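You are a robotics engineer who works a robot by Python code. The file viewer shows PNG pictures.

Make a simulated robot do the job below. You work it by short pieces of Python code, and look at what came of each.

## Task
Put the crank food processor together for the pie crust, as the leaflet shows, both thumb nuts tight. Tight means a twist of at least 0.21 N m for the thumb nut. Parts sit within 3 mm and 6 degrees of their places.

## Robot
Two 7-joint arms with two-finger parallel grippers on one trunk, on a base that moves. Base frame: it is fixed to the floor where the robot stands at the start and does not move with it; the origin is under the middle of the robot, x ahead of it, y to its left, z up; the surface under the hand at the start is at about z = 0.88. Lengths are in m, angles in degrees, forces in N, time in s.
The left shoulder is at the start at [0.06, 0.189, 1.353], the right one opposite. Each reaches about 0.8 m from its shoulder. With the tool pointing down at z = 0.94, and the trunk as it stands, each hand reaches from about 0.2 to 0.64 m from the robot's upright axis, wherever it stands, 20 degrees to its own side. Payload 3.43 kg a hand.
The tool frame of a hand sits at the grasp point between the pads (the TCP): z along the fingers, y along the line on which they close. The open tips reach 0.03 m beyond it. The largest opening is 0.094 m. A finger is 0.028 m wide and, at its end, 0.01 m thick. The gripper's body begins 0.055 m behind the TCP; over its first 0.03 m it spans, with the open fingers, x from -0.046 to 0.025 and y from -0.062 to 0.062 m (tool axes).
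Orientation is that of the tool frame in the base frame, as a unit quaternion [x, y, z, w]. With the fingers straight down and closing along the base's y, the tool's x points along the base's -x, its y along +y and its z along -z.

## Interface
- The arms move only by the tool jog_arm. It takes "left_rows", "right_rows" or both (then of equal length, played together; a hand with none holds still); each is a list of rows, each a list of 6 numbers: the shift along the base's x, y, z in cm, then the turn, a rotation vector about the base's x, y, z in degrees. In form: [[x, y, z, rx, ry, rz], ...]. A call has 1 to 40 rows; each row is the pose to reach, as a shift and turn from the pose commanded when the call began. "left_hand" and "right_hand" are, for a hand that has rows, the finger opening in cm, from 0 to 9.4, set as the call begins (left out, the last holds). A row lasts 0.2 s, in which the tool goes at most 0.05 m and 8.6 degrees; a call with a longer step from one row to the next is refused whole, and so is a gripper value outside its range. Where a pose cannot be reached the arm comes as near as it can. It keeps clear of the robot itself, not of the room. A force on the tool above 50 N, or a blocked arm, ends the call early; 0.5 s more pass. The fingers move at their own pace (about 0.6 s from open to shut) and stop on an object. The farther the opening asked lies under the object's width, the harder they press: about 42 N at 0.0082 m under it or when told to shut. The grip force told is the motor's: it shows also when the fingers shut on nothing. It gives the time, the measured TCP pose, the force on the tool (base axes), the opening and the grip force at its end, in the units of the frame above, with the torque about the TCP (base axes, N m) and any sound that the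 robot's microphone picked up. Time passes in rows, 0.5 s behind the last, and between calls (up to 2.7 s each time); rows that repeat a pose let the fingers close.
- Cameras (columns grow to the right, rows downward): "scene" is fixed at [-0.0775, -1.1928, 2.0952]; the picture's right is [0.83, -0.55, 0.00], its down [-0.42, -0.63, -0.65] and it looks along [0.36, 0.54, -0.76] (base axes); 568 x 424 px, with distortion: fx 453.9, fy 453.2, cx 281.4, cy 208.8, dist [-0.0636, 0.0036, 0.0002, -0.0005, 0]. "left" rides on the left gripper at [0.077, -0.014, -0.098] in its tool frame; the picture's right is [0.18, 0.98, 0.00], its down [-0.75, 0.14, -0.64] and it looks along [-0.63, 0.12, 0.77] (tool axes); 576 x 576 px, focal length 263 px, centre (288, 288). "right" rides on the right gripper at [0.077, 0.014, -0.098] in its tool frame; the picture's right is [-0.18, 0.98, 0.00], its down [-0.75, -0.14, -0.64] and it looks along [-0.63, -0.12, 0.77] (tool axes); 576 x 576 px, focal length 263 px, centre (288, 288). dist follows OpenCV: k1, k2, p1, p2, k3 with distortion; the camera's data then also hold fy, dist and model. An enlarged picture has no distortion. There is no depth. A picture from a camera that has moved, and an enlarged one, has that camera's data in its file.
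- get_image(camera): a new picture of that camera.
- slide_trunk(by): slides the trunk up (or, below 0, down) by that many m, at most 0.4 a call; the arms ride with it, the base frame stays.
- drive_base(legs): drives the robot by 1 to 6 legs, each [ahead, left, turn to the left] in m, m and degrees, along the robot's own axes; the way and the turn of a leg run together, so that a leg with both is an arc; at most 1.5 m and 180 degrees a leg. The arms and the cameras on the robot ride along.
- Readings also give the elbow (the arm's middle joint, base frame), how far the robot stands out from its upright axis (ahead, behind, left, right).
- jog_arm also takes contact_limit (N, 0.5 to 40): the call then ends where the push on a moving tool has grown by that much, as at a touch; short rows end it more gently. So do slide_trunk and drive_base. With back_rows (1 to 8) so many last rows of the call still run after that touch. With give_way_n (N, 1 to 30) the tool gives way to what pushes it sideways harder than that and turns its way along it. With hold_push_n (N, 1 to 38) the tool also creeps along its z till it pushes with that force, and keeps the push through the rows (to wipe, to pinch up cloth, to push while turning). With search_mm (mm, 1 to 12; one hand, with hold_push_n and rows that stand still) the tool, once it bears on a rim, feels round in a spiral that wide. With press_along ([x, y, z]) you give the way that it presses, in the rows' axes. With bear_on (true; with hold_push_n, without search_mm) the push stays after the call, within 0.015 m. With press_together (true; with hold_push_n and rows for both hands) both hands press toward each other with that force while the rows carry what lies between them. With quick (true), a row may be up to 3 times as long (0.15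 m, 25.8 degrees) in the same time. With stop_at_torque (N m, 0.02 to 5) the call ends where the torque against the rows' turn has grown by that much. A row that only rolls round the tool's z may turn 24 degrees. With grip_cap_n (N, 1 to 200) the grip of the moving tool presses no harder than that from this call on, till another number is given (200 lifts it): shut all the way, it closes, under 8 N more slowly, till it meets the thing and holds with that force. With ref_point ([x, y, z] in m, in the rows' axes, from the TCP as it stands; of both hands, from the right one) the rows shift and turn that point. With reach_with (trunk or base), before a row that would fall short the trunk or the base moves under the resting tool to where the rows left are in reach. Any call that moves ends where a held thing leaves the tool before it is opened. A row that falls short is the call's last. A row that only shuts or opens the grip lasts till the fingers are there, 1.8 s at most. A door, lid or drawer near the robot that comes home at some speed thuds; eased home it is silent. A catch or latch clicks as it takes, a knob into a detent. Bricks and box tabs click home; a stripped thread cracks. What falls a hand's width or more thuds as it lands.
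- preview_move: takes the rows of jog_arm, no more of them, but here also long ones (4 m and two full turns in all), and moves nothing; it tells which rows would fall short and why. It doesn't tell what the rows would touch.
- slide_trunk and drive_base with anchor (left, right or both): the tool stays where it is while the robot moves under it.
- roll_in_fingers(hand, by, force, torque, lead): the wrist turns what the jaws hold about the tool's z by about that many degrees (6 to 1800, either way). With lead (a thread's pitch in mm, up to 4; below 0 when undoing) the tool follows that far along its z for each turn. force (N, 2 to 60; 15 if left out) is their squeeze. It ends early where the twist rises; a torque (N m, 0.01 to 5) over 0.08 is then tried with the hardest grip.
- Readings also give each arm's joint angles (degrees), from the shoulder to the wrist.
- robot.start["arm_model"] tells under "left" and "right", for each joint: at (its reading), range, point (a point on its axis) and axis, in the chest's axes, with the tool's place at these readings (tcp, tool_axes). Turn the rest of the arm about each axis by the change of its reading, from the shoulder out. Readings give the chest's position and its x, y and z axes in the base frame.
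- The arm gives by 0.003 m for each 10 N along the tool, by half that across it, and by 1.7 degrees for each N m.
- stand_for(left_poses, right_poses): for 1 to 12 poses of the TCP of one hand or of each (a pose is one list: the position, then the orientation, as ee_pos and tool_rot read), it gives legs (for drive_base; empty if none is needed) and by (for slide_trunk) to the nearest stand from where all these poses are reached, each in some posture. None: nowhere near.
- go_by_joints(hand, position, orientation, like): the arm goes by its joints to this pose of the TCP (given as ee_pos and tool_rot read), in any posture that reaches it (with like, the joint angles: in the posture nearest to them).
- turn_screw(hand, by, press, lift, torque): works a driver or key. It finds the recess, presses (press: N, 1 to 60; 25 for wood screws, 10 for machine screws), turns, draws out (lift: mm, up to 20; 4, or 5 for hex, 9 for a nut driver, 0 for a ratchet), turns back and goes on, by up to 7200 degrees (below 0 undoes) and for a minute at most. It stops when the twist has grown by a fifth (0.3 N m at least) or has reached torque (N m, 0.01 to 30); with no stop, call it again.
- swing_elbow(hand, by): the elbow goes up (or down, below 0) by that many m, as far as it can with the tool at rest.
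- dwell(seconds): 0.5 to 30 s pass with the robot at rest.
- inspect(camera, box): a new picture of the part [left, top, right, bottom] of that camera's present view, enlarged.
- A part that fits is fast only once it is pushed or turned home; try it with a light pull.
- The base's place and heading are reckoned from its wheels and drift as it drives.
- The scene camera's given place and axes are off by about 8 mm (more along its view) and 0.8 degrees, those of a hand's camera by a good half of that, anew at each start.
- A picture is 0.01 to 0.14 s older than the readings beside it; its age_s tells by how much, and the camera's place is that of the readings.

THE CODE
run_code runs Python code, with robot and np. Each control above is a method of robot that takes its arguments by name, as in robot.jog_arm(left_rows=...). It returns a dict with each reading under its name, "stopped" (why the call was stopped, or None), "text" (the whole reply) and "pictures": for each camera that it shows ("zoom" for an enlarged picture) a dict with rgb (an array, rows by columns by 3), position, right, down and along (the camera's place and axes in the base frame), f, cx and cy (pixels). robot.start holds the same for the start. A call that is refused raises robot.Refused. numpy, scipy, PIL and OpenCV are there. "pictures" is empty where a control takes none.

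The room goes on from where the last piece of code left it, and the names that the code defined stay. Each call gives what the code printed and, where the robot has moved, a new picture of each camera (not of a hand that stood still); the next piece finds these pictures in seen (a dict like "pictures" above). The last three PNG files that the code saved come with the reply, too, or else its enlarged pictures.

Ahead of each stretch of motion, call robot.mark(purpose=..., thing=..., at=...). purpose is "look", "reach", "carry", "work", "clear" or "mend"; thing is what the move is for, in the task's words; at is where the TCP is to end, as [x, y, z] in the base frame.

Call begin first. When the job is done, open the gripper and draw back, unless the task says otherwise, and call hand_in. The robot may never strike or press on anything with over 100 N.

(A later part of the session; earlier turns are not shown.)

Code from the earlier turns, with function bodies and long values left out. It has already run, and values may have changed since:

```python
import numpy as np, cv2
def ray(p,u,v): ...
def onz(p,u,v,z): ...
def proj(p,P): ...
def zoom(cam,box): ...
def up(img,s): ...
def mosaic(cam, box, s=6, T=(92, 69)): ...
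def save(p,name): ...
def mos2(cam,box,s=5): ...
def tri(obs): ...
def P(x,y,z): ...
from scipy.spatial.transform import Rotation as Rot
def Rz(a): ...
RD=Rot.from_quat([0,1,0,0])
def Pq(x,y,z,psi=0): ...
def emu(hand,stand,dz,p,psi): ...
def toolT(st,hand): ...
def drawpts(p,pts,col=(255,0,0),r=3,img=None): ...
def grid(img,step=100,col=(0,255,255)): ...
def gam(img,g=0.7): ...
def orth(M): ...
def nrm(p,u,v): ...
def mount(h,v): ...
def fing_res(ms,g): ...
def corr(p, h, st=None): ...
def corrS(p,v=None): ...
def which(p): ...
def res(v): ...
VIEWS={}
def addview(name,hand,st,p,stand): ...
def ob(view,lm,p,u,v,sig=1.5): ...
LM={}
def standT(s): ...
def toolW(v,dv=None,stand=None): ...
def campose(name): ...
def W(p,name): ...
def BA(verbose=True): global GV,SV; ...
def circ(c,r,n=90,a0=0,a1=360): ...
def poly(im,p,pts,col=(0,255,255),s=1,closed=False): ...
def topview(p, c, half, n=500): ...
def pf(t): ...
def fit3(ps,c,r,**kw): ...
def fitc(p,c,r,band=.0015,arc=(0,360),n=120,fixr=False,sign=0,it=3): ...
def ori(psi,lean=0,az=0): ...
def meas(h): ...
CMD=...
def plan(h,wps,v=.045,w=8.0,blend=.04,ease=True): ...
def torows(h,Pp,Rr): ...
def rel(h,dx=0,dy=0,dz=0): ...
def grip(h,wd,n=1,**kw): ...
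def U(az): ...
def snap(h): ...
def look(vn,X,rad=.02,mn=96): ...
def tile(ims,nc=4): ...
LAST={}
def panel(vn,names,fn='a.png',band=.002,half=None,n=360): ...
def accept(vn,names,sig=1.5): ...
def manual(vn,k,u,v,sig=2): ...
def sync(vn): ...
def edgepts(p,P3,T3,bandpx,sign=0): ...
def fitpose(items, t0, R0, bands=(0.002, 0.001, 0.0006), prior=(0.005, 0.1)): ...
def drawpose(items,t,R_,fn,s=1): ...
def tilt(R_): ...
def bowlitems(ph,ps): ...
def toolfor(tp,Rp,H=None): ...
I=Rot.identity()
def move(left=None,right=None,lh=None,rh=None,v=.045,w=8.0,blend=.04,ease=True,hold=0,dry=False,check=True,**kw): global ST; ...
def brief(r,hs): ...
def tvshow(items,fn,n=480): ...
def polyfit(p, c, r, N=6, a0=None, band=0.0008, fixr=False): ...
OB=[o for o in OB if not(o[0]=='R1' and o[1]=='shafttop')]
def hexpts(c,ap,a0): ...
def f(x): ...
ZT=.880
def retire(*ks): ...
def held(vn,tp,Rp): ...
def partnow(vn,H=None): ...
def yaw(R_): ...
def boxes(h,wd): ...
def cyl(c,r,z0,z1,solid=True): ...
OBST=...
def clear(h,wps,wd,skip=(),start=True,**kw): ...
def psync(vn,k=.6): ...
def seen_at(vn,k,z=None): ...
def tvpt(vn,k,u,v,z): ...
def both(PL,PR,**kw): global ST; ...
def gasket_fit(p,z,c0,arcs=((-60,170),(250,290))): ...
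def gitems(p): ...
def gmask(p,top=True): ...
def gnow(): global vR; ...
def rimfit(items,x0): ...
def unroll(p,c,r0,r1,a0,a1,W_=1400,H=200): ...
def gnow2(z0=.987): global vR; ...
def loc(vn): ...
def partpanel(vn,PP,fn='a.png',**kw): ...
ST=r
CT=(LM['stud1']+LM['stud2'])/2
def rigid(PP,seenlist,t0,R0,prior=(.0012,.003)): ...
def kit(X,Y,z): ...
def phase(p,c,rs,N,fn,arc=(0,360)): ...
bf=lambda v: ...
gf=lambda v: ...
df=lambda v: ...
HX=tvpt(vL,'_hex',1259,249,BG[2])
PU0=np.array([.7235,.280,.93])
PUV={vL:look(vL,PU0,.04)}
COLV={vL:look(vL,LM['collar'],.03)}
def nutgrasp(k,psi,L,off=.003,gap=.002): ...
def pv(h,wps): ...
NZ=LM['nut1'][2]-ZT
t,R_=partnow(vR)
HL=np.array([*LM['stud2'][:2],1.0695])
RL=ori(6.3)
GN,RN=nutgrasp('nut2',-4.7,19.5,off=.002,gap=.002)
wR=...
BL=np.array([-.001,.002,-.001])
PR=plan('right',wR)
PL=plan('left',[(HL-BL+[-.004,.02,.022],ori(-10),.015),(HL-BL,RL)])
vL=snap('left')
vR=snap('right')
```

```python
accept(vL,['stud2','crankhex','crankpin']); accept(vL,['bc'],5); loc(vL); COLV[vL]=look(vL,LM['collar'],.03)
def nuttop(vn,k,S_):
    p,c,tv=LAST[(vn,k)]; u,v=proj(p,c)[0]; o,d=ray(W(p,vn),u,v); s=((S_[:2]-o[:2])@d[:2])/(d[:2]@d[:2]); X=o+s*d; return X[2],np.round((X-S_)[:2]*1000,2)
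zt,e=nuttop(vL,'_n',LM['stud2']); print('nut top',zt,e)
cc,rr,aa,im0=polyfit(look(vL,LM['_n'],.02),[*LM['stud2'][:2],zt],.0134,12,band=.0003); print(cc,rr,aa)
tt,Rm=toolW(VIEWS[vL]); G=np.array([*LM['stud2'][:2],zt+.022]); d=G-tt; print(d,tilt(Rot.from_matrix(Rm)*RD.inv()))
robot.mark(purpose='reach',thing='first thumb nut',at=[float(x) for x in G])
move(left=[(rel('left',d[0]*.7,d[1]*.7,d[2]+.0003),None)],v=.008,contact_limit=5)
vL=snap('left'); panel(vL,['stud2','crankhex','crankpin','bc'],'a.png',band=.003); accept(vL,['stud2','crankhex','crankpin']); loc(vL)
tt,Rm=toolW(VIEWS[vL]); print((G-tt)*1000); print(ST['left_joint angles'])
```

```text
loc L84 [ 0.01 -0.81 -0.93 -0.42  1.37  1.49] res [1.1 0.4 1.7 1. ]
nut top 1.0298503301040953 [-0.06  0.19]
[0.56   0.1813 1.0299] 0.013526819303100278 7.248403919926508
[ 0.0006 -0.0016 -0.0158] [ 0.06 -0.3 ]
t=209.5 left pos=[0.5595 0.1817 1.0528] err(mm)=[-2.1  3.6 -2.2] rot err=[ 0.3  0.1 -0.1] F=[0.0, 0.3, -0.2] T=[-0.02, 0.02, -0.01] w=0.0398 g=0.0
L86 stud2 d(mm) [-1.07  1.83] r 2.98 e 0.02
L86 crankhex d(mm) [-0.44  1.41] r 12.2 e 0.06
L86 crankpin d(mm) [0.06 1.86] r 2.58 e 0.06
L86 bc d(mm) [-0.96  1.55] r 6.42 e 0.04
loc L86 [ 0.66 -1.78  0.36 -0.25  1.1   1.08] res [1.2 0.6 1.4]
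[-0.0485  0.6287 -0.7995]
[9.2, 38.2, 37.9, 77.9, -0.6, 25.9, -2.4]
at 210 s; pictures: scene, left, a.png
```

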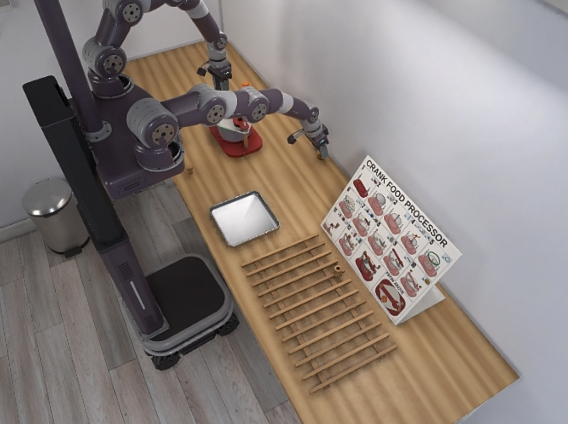

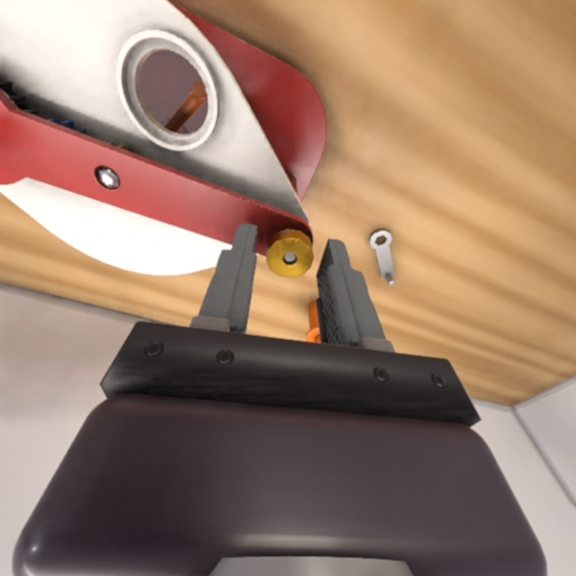

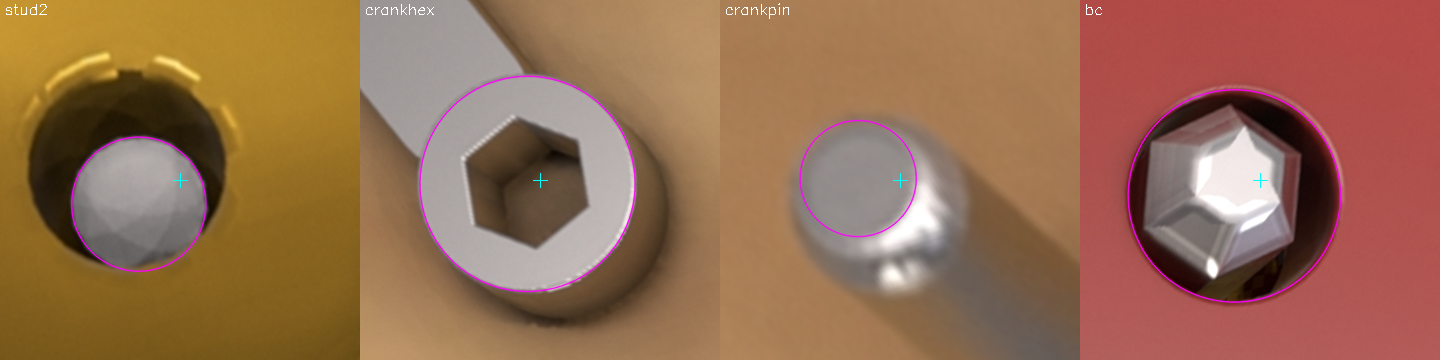

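```python
robot.mark(purpose='work',thing='first thumb nut',at=[float(G[0]),float(G[1]),1.045])
t0=ST['clock']; ST=r=robot.roll_in_fingers(hand='left',by=720,force=15,lead=1.25); print(r['text'])
vL=snap('left'); save(VIEWS[vL]['pic'],'h.png')
```

```text
clock: 255.8
left_ee_pos: [0.5557, 0.1825, 1.0492]
left_tool_rot: [-0.051, 0.999, 0.001, 0.0]
left_ft_force: [-0.1, -0.1, 1.0]
left_mean force: [-0.09, 0.0, 0.03]
left_wrist_torque: [0.01, -0.02, -0.02]
left_width: 0.0416
left_gripper_force: 0.0
left_joint angles: [9.4, 39.4, 36.4, 79.1, -0.2, 25.0, -3.5]
left_elbow: [0.4076, 0.1572, 1.4859]
right_ee_pos: [0.7548, -0.2135, 0.935]
right_tool_rot: [0.04, 0.985, -0.006, 0.167]
right_ft_force: [-0.2, -0.2, 0.0]
right_mean force: [-0.22, 0.18, -0.02]
right_wrist_torque: [0.0, 0.04, 0.03]
right_width: 0.0392
right_gripper_force: 0.1
right_joint angles: [-5.8, 96.1, 6.2, 26.5, -6.5, 32.3, 15.5]
right_elbow: [0.4544, -0.2319, 1.2725]
trunk travel left (down, up): [-0.93, 0.06]
robot x, y, heading: [0.0903, -0.0766, 0.1]
stands out: [0.69, 0.253, 0.307, 0.267]
chest position: [0.0936, -0.0736, 1.358]
chest axes: [[1.0, 0.0012, -0.0026], [-0.0012, 1.0, -0.0004], [0.0026, 0.0004, 1.0]]
stops so far: 1
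fingers rolled: 720.0
strokes: 6
at 256 s; pictures: scene, left, h.png
```

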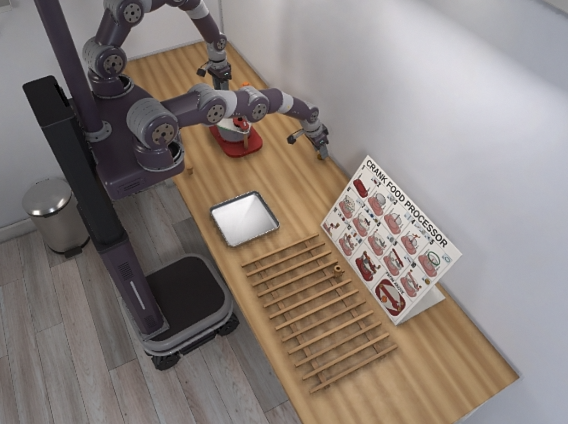

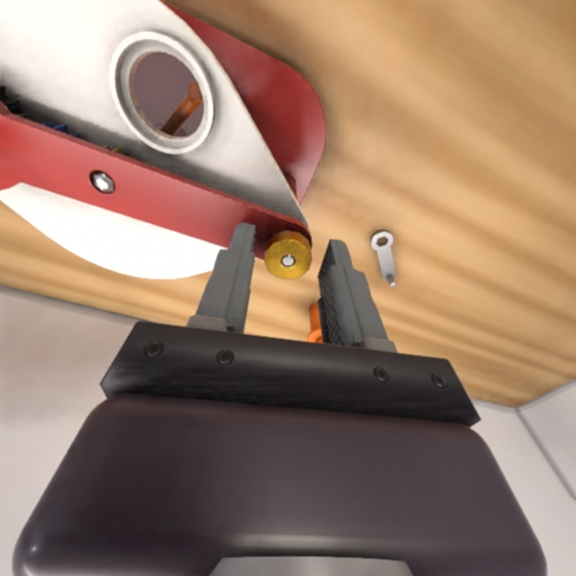

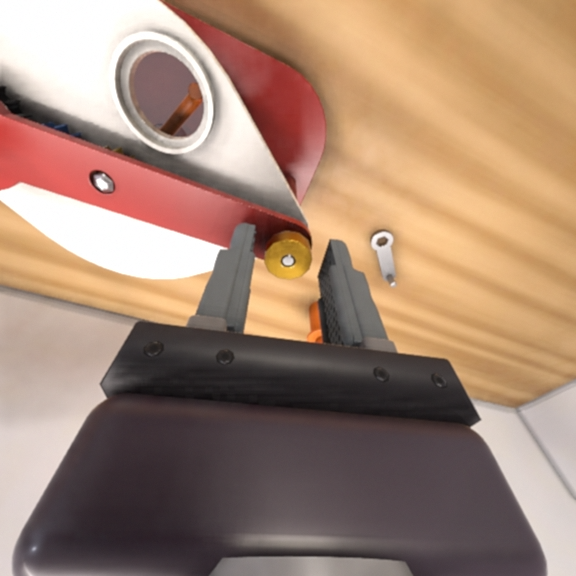

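```python
CMD['left']=(CMD['left'][0]-[0,0,.0025],CMD['left'][1])
LM['_n']=np.array([*LM['stud2'][:2],1.0275])
panel(vL,['_n','stud2','crankhex','crankpin','bc'],'a.png',band=.003); accept(vL,['crankhex','crankpin']); accept(vL,['stud2'],3); loc(vL)
S2=seen_at(vL,'stud2'); print('stud',(S2-LM['stud2'])*1000,'bc',(seen_at(vL,'bc')-LM['bc'])*1000); print(nuttop(vL,'_n',S2))
cc,rr,aa,im0=polyfit(look(vL,LM['_n'],.02),[*S2[:2],1.0275],.0135,12,band=.0003); print(cc,rr,aa)
tt,Rm=toolW(VIEWS[vL]); print(tt,(S2-tt)*1000,yaw(Rot.from_matrix(Rm)))
```

```text
L87 _n d(mm) [-1.35  1.56] r 4.3 e 0.0
L87 stud2 d(mm) [-1.39  1.55] r 3.01 e 0.02
L87 crankhex d(mm) [-0.99  1.01] r 12.2 e 0.05
L87 crankpin d(mm) [-0.35  1.38] r 2.61 e 0.06
L87 bc d(mm) [-1.31  0.86] r 6.43 e 0.03
loc L87 [ 0.84 -1.31  0.27 -0.18  0.42  0.51] res [0.7 1.2 1.4]
stud [-0.3814  0.2888  0.    ] bc [-0.2816 -0.6255  0.    ]
(np.float64(1.0275595279642344), array([ 0., -0.]))
[0.5596 0.1814 1.0275] 0.013533395806862011 6.42946468412208
[0.5593 0.1816 1.049 ] [  0.5     -0.1639 -21.5258] -174.29355181523172
at 256 s; pictures: a.png
```

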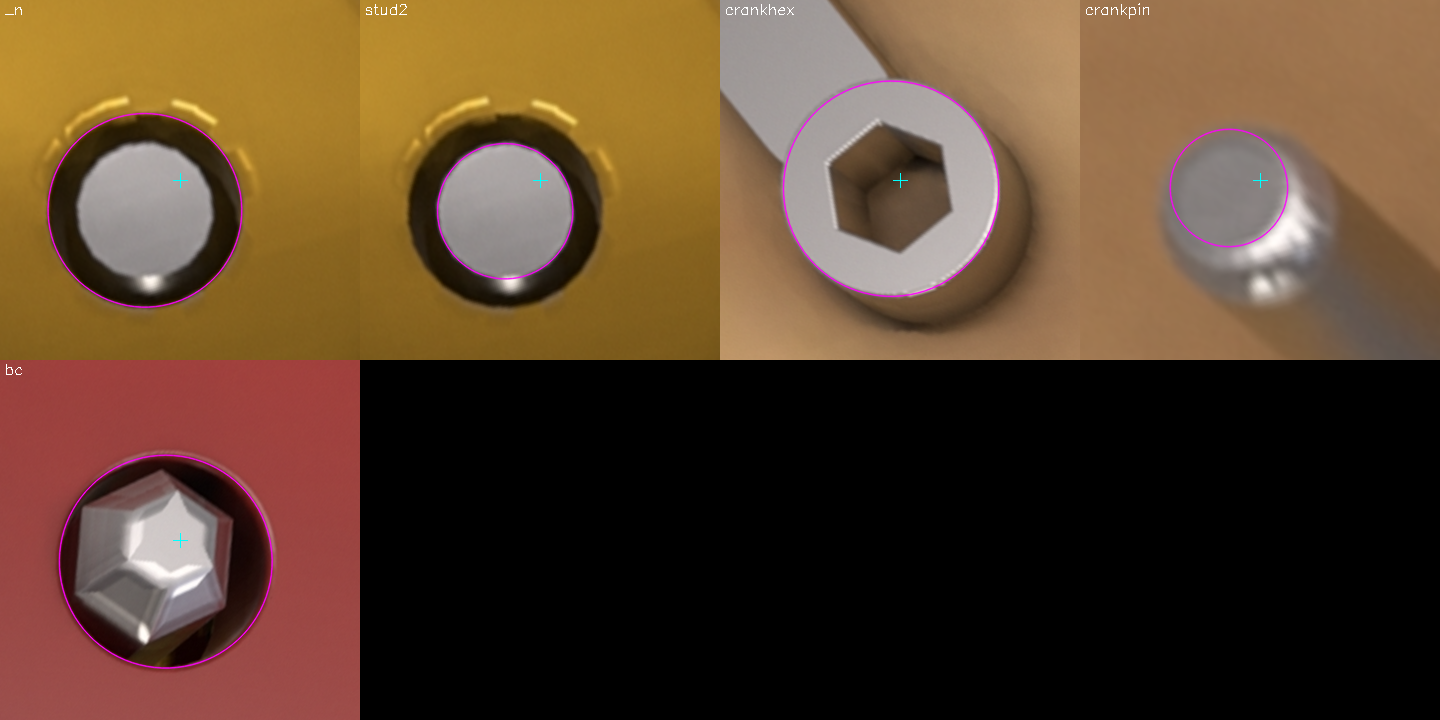

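```python
ST=r=robot.roll_in_fingers(hand='left',by=1200,force=15,lead=1.25); print('\n'.join(l for l in r['text'].split('\n') if not l.startswith(('right_','chest','trunk','robot','stands'))))
vL=snap('left'); save(VIEWS[vL]['pic'],'h.png')
LM['_n']=np.array([*LM['stud2'][:2],1.0235])
panel(vL,['_n','stud2','crankhex','crankpin','bc'],'a.png',band=.003); accept(vL,['crankhex','crankpin']); accept(vL,['stud2'],4); loc(vL)
S2=seen_at(vL,'stud2'); print('stud',(S2-LM['stud2'])*1000,'bc',(seen_at(vL,'bc')-LM['bc'])*1000); print(nuttop(vL,'_n',S2))
save(look(vL,LM['_n'],.025),'b.png')
```

```text
clock: 325.6
left_ee_pos: [0.5564, 0.1835, 1.0453]
left_tool_rot: [-0.627, 0.779, 0.003, 0.003]
left_ft_force: [-0.2, -0.2, -0.2]
left_mean force: [0.2, 0.08, -0.07]
left_wrist_torque: [0.02, 0.02, 0.02]
left_width: 0.0422
left_gripper_force: 0.2
left_joint angles: [9.3, 40.2, 36.1, 79.2, -0.9, 24.1, 69.2]
left_elbow: [0.4096, 0.1551, 1.4846]
stops so far: 1
fingers rolled: 827.0
strokes: 9
stopped: it turns too hard, or the strokes slip, at about 0.32 N m
L88 _n d(mm) [-1.07  3.54] r 4.49 e 0.08
L88 stud2 d(mm) [-1.    2.26] r 2.98 e 0.02
L88 crankhex d(mm) [-0.71  1.94] r 12.34 e 0.07
L88 crankpin d(mm) [2.4  0.82] r 2.37 e 0.13
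L88 bc d(mm) [-1.55  2.39] r 6.33 e 0.09
loc L88 [ 0.51 -0.9  -0.9   0.3   0.15  1.29] res [1.9 7.4 2. ]
stud [-0.5062  0.7225  0.    ] bc [-0.8641  1.6106  0.    ]
(np.float64(1.0253390471634805), array([-0.1,  0. ]))
at 326 s; pictures: scene, left, h.png, a.png, b.png
```

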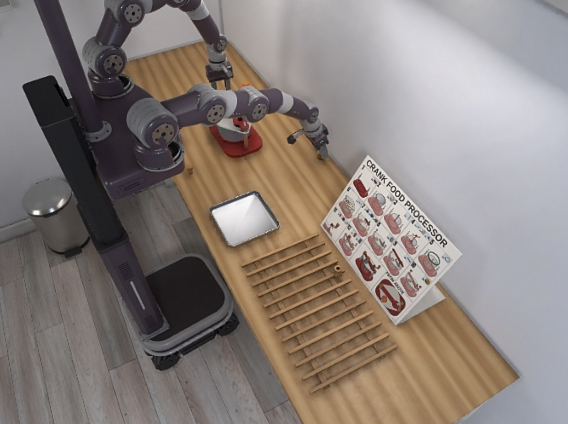

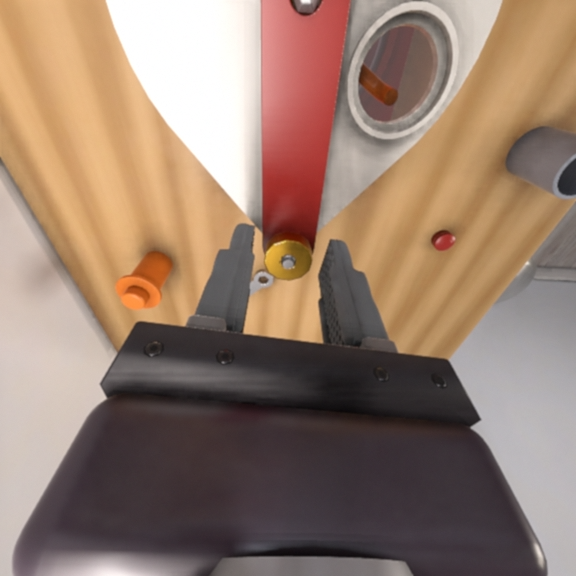

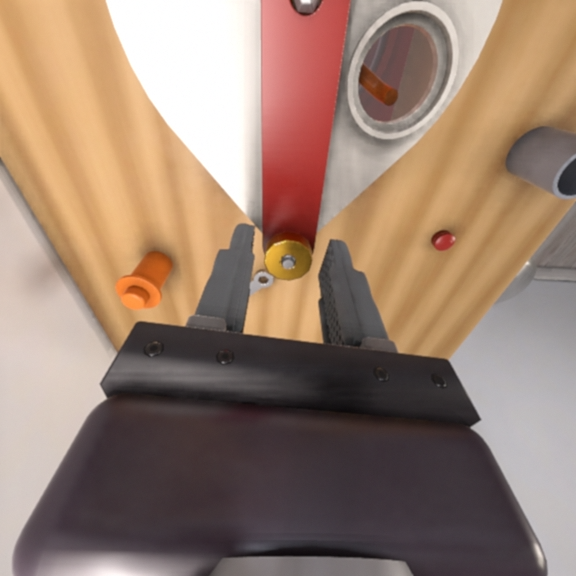

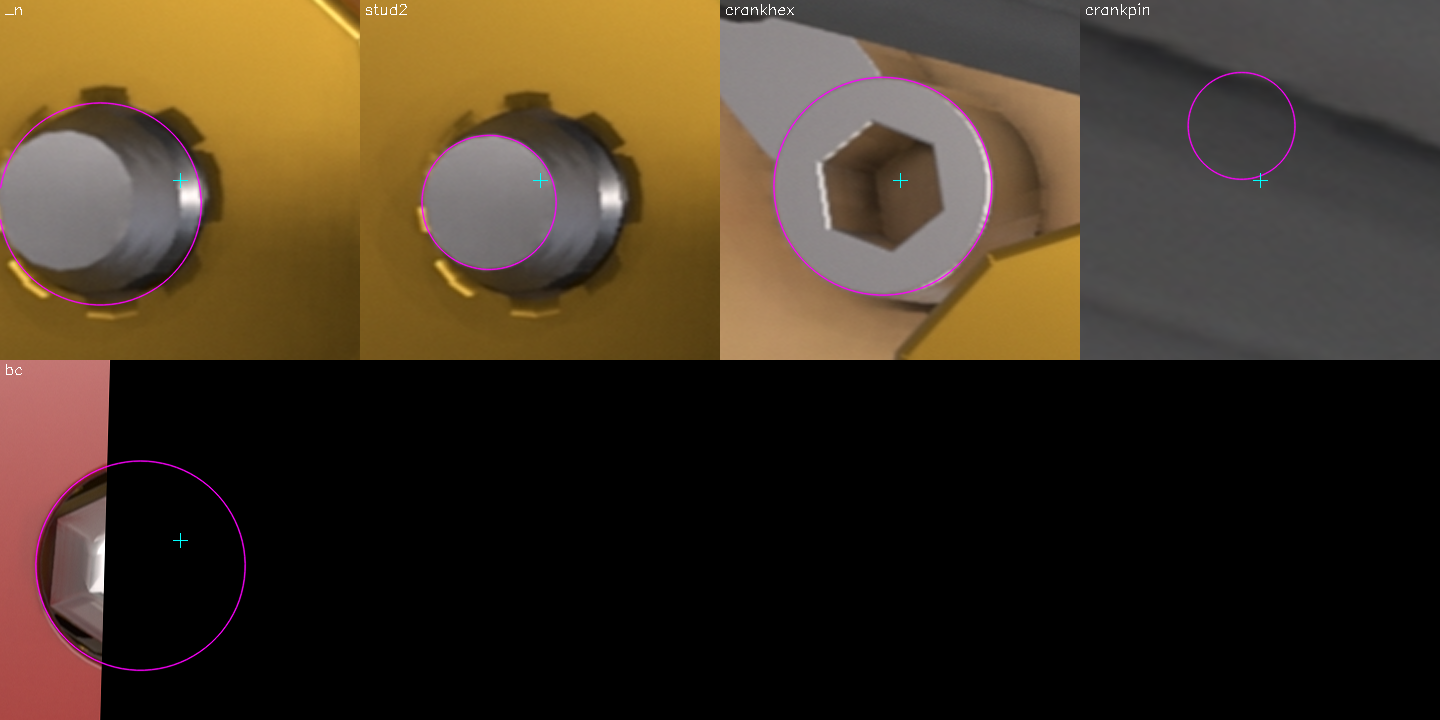

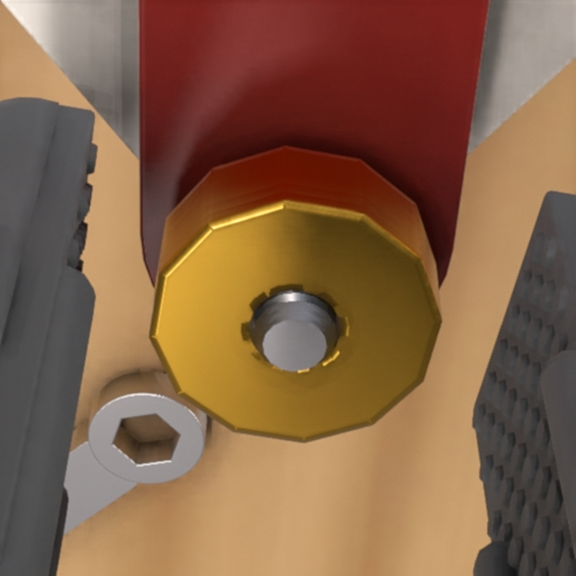

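```python
OB[:]=[o for o in OB if not(o[0]==vL and o[1]=='crankpin')]
panel(vL,['tube'],'a.png',band=.004); accept(vL,['tube'],4); loc(vL)
CMD['left']=meas('left')
def rayof(vn,k):
    p,c,tv=LAST[(vn,k)]; u,v=proj(p,c)[0]; return (W(p,vn),u,v)
print('bc',tri([rayof(v,'bc') for v in ('R80','R82','L84','L86','L87')]))
# side view heights, on the stud's axis, from stored zooms
for vn in ('L84','L86','L87'):
    p=W(VIEWS[vn]['pic'],vn)
    for z in (1.009,1.010,1.011,1.012,1.013):
        cb,rb,eb=fitc(p,np.array([*LM['bc'][:2],z]),.0064,band=.0015); print(vn,z,np.round((cb-CT[:2].tolist()+[z] if 0 else cb[:2]-CT[:2])*1000,2),round(rb*1000,2),end=' | ')
    print()
ps=look('S',LM['stud1']-[0,0,.02],.02); save(ps,'b.png')
save(look('S',LM['stud2']-[0,0,.02],.02),'c.png')
```

```text
L88 tube d(mm) [-2.74  0.74] r 21.21 e 0.16
loc L88 [ 0.93 -0.73 -1.8   0.2  -1.17  0.73] res [0.4 0.6 1.5]
bc (array([0.5509, 0.0766, 1.0112]), [np.float64(0.2), np.float64(0.2), np.float64(0.1), np.float64(0.2), np.float64(0.3)])
L84 1.009 [ 1.09 -1.02] 6.46 | L84 1.01 [ 0.64 -0.53] 6.4 | L84 1.011 [ 0.19 -0.03] 6.37 | L84 1.012 [-0.25  0.46] 6.32 | L84 1.013 [-0.69  0.95] 6.28 | 
L86 1.009 [ 1.11 -1.1 ] 6.44 | L86 1.01 [ 0.62 -0.58] 6.4 | L86 1.011 [ 0.13 -0.03] 6.35 | L86 1.012 [-0.35  0.5 ] 6.3 | L86 1.013 [-0.84  1.01] 6.25 | 
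L87 1.009 [ 0.92 -1.29] 6.42 | L87 1.01 [ 0.4  -0.73] 6.38 | L87 1.011 [-0.12 -0.17] 6.33 | L87 1.012 [0.21 0.15] 5.61 | L87 1.013 [-0.31  0.69] 5.57 |
at 326 s; pictures: a.png, b.png, c.png
```

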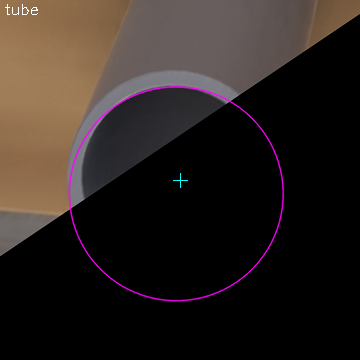

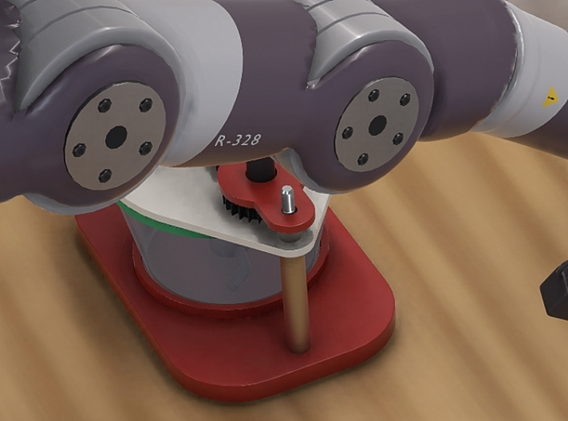

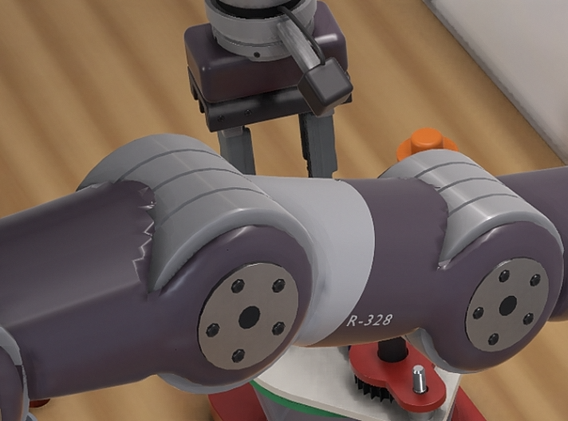

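```python
OB[:]=[o for o in OB if not(o[0]==vL and o[1]=='tube')]
OB[:]=[o for o in OB if o[1]!='bc' or o[0] in('R80','R82','L84')]; LM['bc']=np.array([.5509,.0766,1.0112])
accept(vL,['bc'],6); loc(vL)
S2=seen_at(vL,'stud2'); print((S2-LM['stud2'])*1000)
pn=look(vL,[*S2[:2],1.0245],.02)
for z in (1.024,1.0245,1.025,1.0255):
    cc,rr,aa,im0=polyfit(pn,[*S2[:2],z],.0135,12,band=.0003); print(z,(cc-S2)[:2]*1000,rr,aa)
tt,Rm=toolW(VIEWS[vL]); Rt=Rot.from_matrix(Rm); print(tt,Rt.inv().apply(S2-tt)*1000,(yaw(Rt)+180)%360)
```

```text
loc L88 [ 0.72 -2.07  0.03  0.04 -0.01  0.05] res [0.2 0.8 0.5]
[-0.2819  0.2106  0.    ]
1.024 [-0.353   0.5014] 0.013368848270302158 16.97172969400808
1.0245 [-0.3699  0.1473] 0.013315258778943144 17.156452728424636
1.025 [-0.3756 -0.2006] 0.013256999266887158 17.134676391302538
1.0255 [-0.3839 -0.5441] 0.013202796575880676 17.312594263097523
[0.5595 0.1816 1.0444] [ 0.2877 -0.4127 16.8603] 77.49863034555064
at 326 s; pictures: 1436_zoom.png
```

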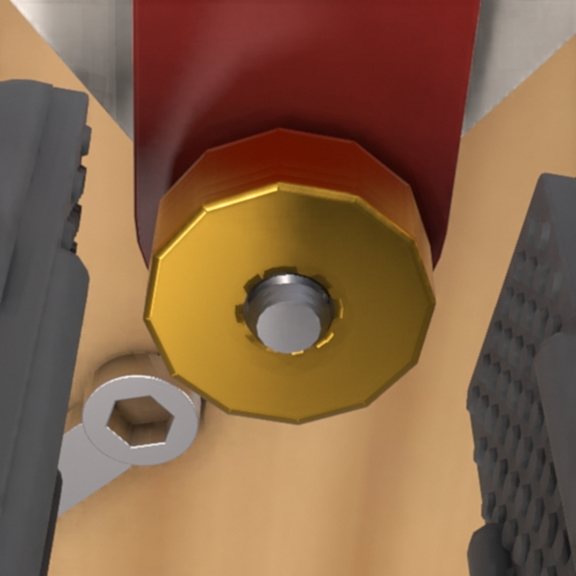

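```python
robot.mark(purpose='work',thing='first thumb nut',at=[float(x) for x in CMD['left'][0]])
grip('left',0,2); y0=yaw(meas('left')[1])
rows=[[0,0,0,0,0,-.25*(i+1)] for i in range(32)]
ST=r=robot.jog_arm(left_rows=rows,stop_at_torque=.27); print('\n'.join(l for l in r['text'].split('\n') if not l.startswith(('right_','chest','trunk','robot','stands')))); print(yaw(meas('left')[1])-y0)
CMD['left']=meas('left')
vL=snap('left'); pn=look(vL,[*S2[:2],1.0245],.02); print(polyfit(pn,[*S2[:2],1.0246],.0135,12,band=.001)[:3])
```

```text
t=326.4 left pos=[0.5593 0.1831 1.0453] err(mm)=[ 0.2 -0.1  0. ] rot err=[-0.  -0.2 -0. ] F=[0.1, -0.4, 0.4] T=[0.02, -0.03, 0.01] w=0.0262 g=42.0
clock: 328.5
left_ee_pos: [0.5566, 0.1835, 1.0453]
left_tool_rot: [-0.622, 0.783, 0.001, 0.004]
left_ft_force: [0.1, -0.4, -0.1]
left_wrist_torque: [0.0, -0.07, -0.08]
left_width: 0.0262
left_gripper_force: 42.1
left_joint angles: [9.3, 40.2, 36.1, 79.3, -0.8, 24.0, 68.2]
left_elbow: [0.413, 0.1589, 1.4847]
left joints allow a turn about the tool's z of: [240.0, -100.0]
stops so far: 1
stopped in row 7 (left hand): the torque grew by the amount asked; the commanded pose is now the measured one
-0.7334979434369728
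(array([0.5597, 0.1834, 1.0246]), np.float64(0.013532475894083565), np.float64(16.476967702872447))
at 328 s; pictures: scene, left, 1440_zoom.png
```

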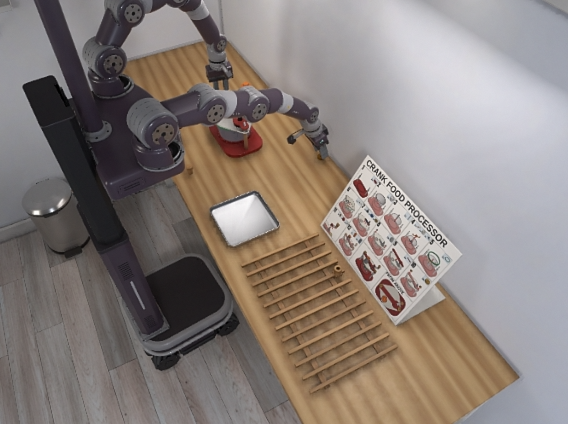

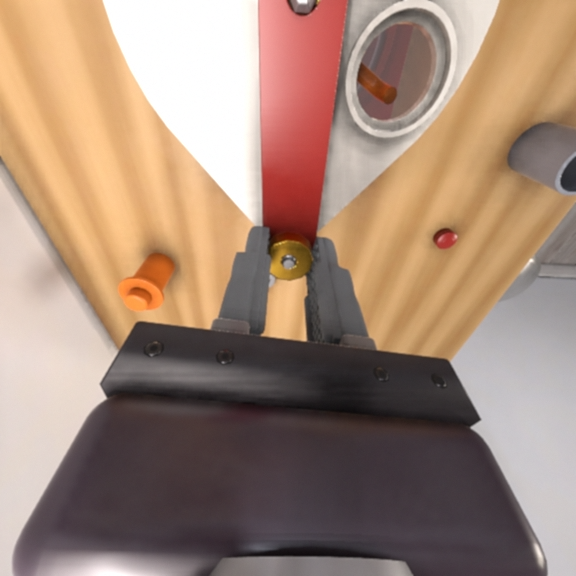

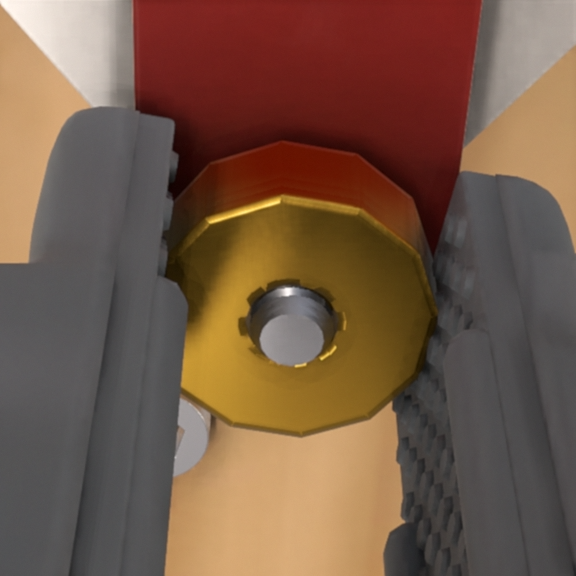

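```python
OBST['nutA']=cyl(LM['stud2'],.014,1.011,1.025)
CA=np.degrees(np.arctan2(*(LM['crankpin']-LM['crankhex'])[[1,0]])); print(CA,np.linalg.norm((LM['crankpin']-LM['crankhex'])[:2]))
GC=LM['crankhex']+U(CA)*.029; GC[2]=ZT+.002+.03; RC=ori(CA)
wL=[(rel('left',dz=.03),None,.015),(GC+[0,0.0,.15],RC,.06),(GC+[0,0,.035],RC)]
clear('left',wL+[(GC,RC)],.034,skip=()); clear('left',wL[1:]+[(GC,RC)],.034)
robot.mark(purpose='clear',thing='first thumb nut',at=[float(x) for x in rel('left',dz=.03)])
grip('left',3.5)
robot.mark(purpose='reach',thing='crank arm',at=[float(x) for x in GC])
move(left=wL)
vR=snap('right'); panel(vR,['nut2'],'a.png',band=.004); accept(vR,['nut2']); loc(vR)
tt,Rm=toolW(VIEWS[vR]); d=GN-tt; print(d,(Rot.from_matrix(Rm)*RN.inv()).as_rotvec(degrees=True))
p=look(vR,LM['nut2'],.02); cc,rr,aa,im0=polyfit(p,LM['nut2'],.0134,12,25.3,band=.0003); print(cc,rr,aa)
vL=snap('left'); save(VIEWS[vL]['pic'],'h.png')
```

```text
39.04883391911005 0.05515233413632917
clearance {'post2': (12, 'f2', 0.0), 'lid': (25, 'cam', 0.97), 'sp_b': (21, 'f2', 0.0), 'bridge': (13, 'f2', 0.0), 'nutA': (2, 'f2', 0.0), 'pusher': (21, 'body', 0.97)}
clearance {'post2': (13, 'f2', 0.0), 'lid': (25, 'cam', 0.97), 'sp_b': (15, 'f2', 0.0), 'bridge': (6, 'f1', 0.0), 'nutA': (3, 'f2', 0.0), 'pusher': (21, 'body', 0.97)}
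t=329.0 left pos=[0.5589 0.1834 1.0453] err(mm)=[-0.4  0.2  0. ] rot err=[0.  0.2 0. ] F=[0.1, -0.2, -0.7] T=[-0.03, -0.02, 0.01] w=0.0349 g=0.0
t=331.9 left pos=[0.619  0.3221 0.9456] err(mm)=[ 1.3 -1.9 -1.4] rot err=[ 0.  -0.1 -0.1] F=[0.1, 1.0, -0.2] T=[-0.03, 0.02, -0.02] w=0.0349 g=0.1
R90 nut2 d(mm) [ 2.11 -0.13] r 4.37 e 0.02
loc R90 [-1.   -0.12 -0.97 -0.01  0.16 -0.01] res [0.4]
[-0.0008 -0.0024 -0.0197] [-0.0755  0.3741 -0.1266]
[ 0.7629 -0.2175  0.8929] 0.013340838917445377 25.100156625864784
at 332 s; pictures: scene, left, a.png, h.png
```

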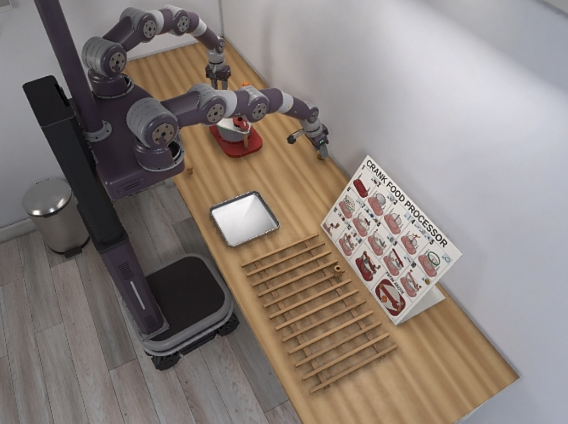

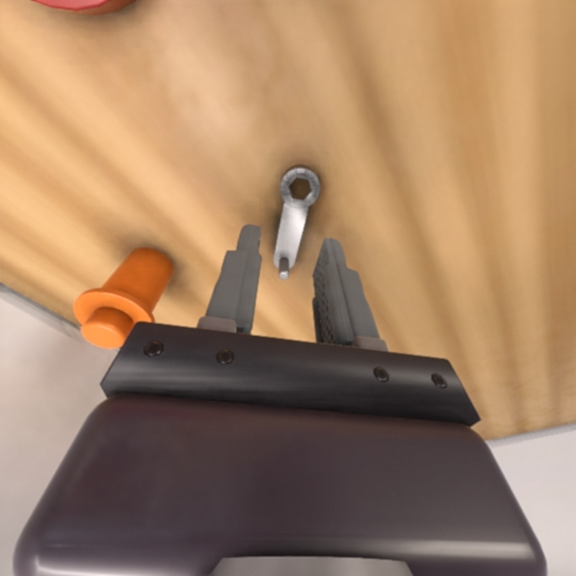

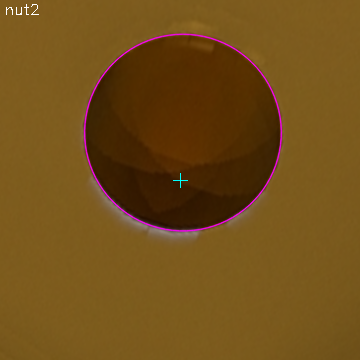

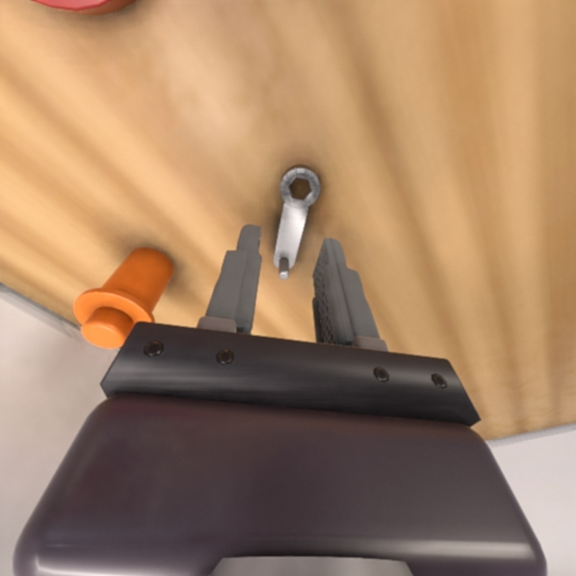

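```python
PUV[vL]=look(vL,PU0,.04)
robot.mark(purpose='reach',thing='second thumb nut',at=[float(x) for x in GN])
move(right=[(rel('right',0,-.0018,-.0198),Rot.from_rotvec([0,-.25,0],degrees=True)*CMD['right'][1])],v=.01,contact_limit=6)
grip('right',0,2)
vR=snap('right'); panel(vR,['nut2'],'a.png',band=.003)
p=look(vR,LM['nut2'],.02); print(polyfit(p,seen_at(vR,'nut2'),.0134,12,25.3,band=.0003)[:3])
cs=seen_at(vR,'nut2'); print(cs-LM['nut2']); HELD=held(vR,cs,I); print(HELD[0])
save(p,'b.png')
```

```text
t=333.2 right pos=[ 0.7569 -0.2171  0.9155] err(mm)=[ 0.7  1.6 -1.7] rot err=[-0.1  0.7 -0. ] F=[-0.3, -0.4, 0.3] T=[-0.01, 0.01, 0.01] w=0.0392 g=0.1
t=334.6 right pos=[ 0.7564 -0.2172  0.9159] err(mm)=[ 0.2  1.5 -1.3] rot err=[-0.   0.4 -0.1] F=[0.3, -0.3, -0.8] T=[-0.01, 0.04, 0.04] w=0.026 g=42.5
R92 nut2 d(mm) [0.45 0.04] r 4.37 e 0.02
(array([ 0.7632, -0.2175,  0.8929]), np.float64(0.013379709052618151), np.float64(23.55325455355173))
[0.0004 0.     0.    ]
[ 0.0013 -0.0002  0.0239]
at 335 s; pictures: scene, right, a.png, b.png
```

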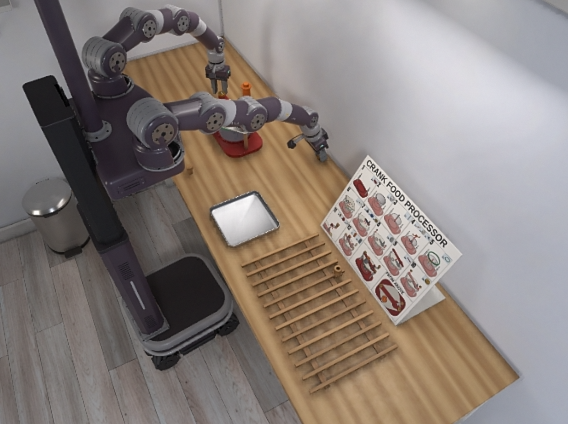

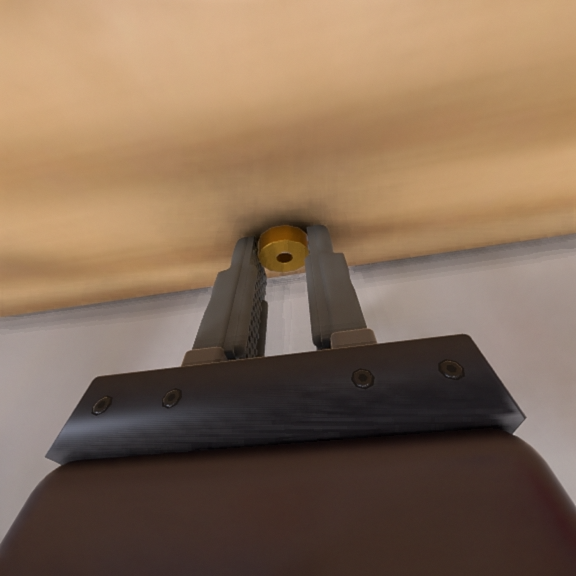

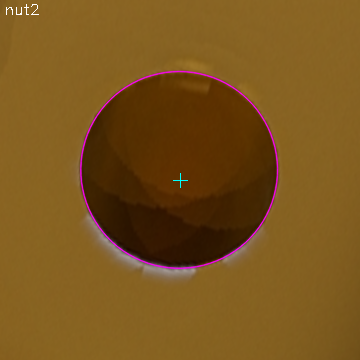

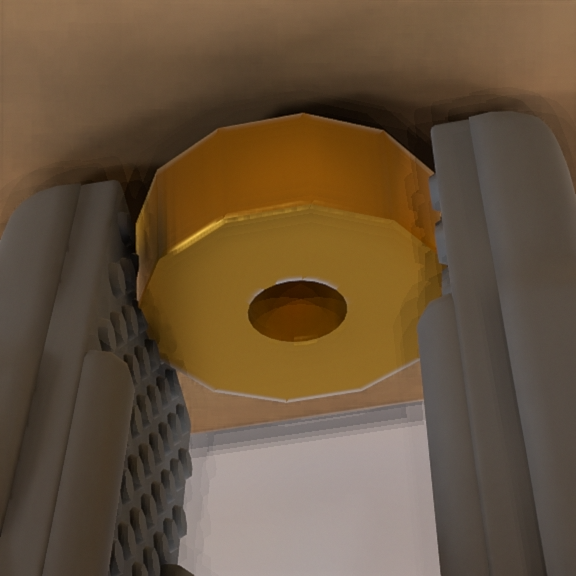

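```python
retire('nut2'); LM.pop('nut2')
ZL=.992; HX[2]=1.0467; LM['_hex']=kit(.064,0,1.0467)
OBST['biggear']=np.vstack([cyl(LM['_hex'],.009,1.011,1.0295),cyl(LM['_hex'],.007,1.0295,1.0467)])
tp,Rt=toolfor(LM['stud1']+[0,0,.022+NZ],Rz(85)); print(tp)
robot.mark(purpose='carry',thing='second thumb nut',at=[float(tp[0]),float(tp[1]),1.053])
wps=[(rel('right',-.012,0,.10),None,.05),(tp+[.03,-.04,.022],Rz(-15)*Rt,.03),(tp+[0,0,.014],Rt,.01),(tp,Rt)]
clear('right',wps,.027)
move(right=wps)
vR=snap('right'); save(VIEWS[vR]['pic'],'h.png')
t,R_=partnow(vR); LM['_n']=t
panel(vR,['_n','stud1','_hex','bc','stud2','tube','crankhex'],'a.png',band=.003); print(ST['right_joint angles'])
```

```text
[ 0.5403 -0.0344  1.0853]
clearance {'wall': (18, 'body', 0.0), 'post1': (28, 'f2', 0.98), 'biggear': (25, 'f1', 0.98)}
t=338.8 right pos=[ 0.5423 -0.0317  1.0836] err(mm)=[ 2.   2.8 -1.7] rot err=[-0.6  0.1 -0.2] F=[0.4, 0.7, -0.1] T=[-0.03, 0.0, 0.01] w=0.026 g=41.7
R93 _n d(mm) [-0.06 -0.19] r 4.35 e 0.03
R93 stud1 d(mm) [1.51 2.47] r 3.01 e 0.0
R93 _hex d(mm) [ 2.62 -2.89] r 4.13 e 0.09
R93 bc d(mm) [1.24 1.8 ] r 6.04 e 0.04
R93 stud2 d(mm) [-2.66 -3.27] r 2.67 e 0.13
R93 tube d(mm) [0.9 3.1] r 20.99 e 0.07
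R93 crankhex d(mm) [ 1.01 -0.08] r 11.92 e 0.28
[-23.7, 25.7, 57.5, 63.3, 35.7, 27.1, -87.5]
at 339 s; pictures: scene, right, h.png, a.png
```

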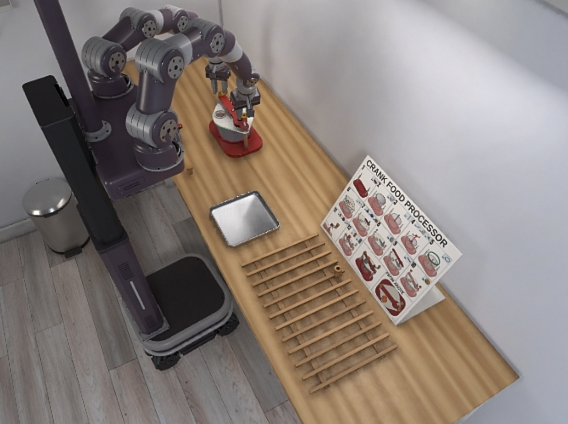

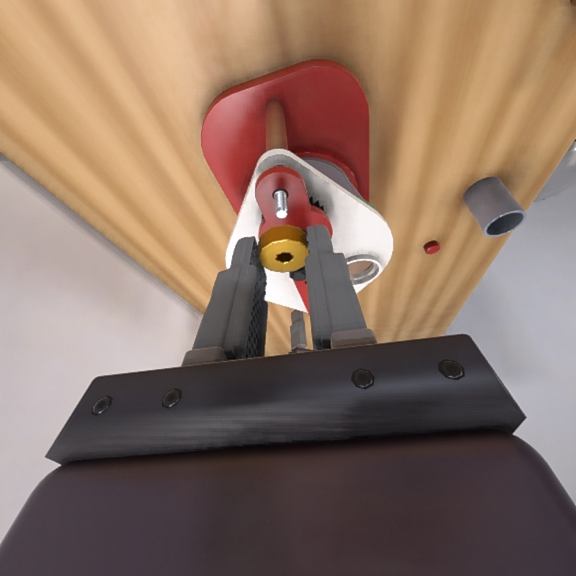

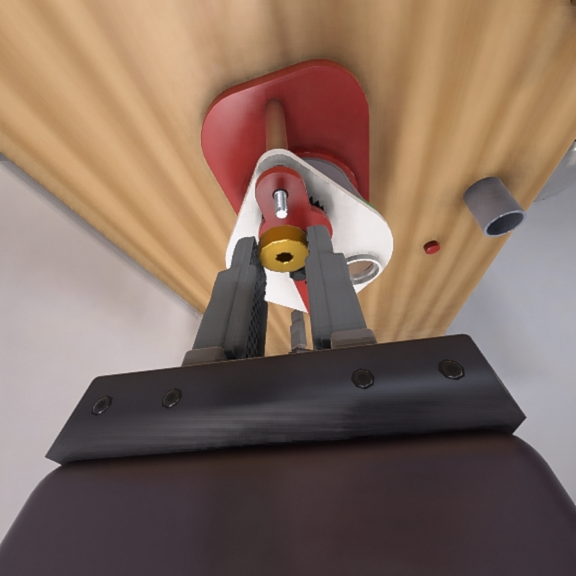

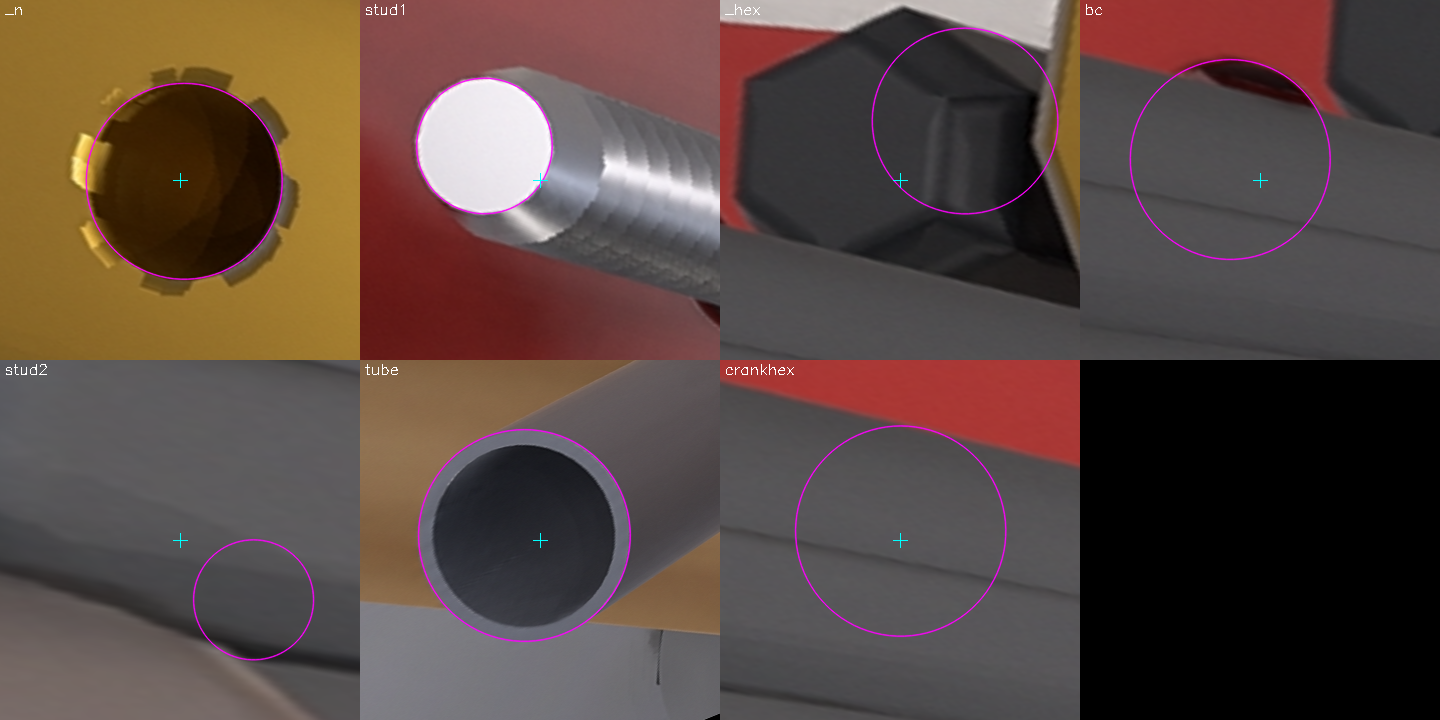

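```python
accept(vR,['stud1','tube']); manual(vR,'_hex',839,150,5); loc(vR)
LM['hex']=tvpt(vR,'_hex',839,150,1.0467); print('hex',LM['hex']-LM['_hex']); OB[:]=[o for o in OB if not(o[0]==vR and o[1]=='_hex')]
t,R_=partnow(vR); cs=seen_at(vR,'_n',t[2]); t=(t+cs)/2; HELD=held(vR,t,R_); d=LM['stud1']-t; print(d,tilt(R_))
Rc=Rot.from_rotvec(np.cross(R_.apply([0,0,1]),[0,0,1])*.7)
tcp=CMD['right'][0]; shift=(t-tcp)-Rc.apply(t-tcp)
move(right=[(rel('right',d[0]*.7,d[1]*.7,d[2]+NZ+.003)+shift,Rc*CMD['right'][1])],v=.008)
vR=snap('right'); panel(vR,['tube','hex'],'a.png',band=.004); accept(vR,['tube']); loc(vR)
t,R_=partnow(vR); print((t-LM['stud1'])*1000,tilt(R_))
pz=look(vR,LM['stud1']-[0,0,.008],.012); im=pz['rgb'].copy()
for z in (1.0112,1.016,1.021): poly(im,pz,circ([*t[:2],z],.004),(0,255,255))
save(im,'b.png')
```

```text
loc R93 [-1.21 -1.72 -0.74 -0.43  0.43  0.87] res [0.4 0.4 0.4]
hex [-0.0002 -0.0001  0.    ]
[-0.0003 -0.0007 -0.0325] [0.08 0.63]
t=340.6 right pos=[ 0.54   -0.0334  1.0685] err(mm)=[-0.1  1.8 -0. ] rot err=[ 0.   0.1 -0.2] F=[0.8, 0.6, 0.4] T=[-0.04, 0.01, 0.01] w=0.026 g=41.9
R94 tube d(mm) [-0.48  3.36] r 21.03 e 0.07
R94 hex d(mm) [-1.73 -0.45] r 8.09 e 0.06
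loc R94 [-0.48 -0.87 -0.86 -1.02 -0.37  1.04] res [0.7]
[-0.6154  0.3855 16.8844] [ 0.07 -0.34]
at 341 s; pictures: scene, right, a.png, b.png
```

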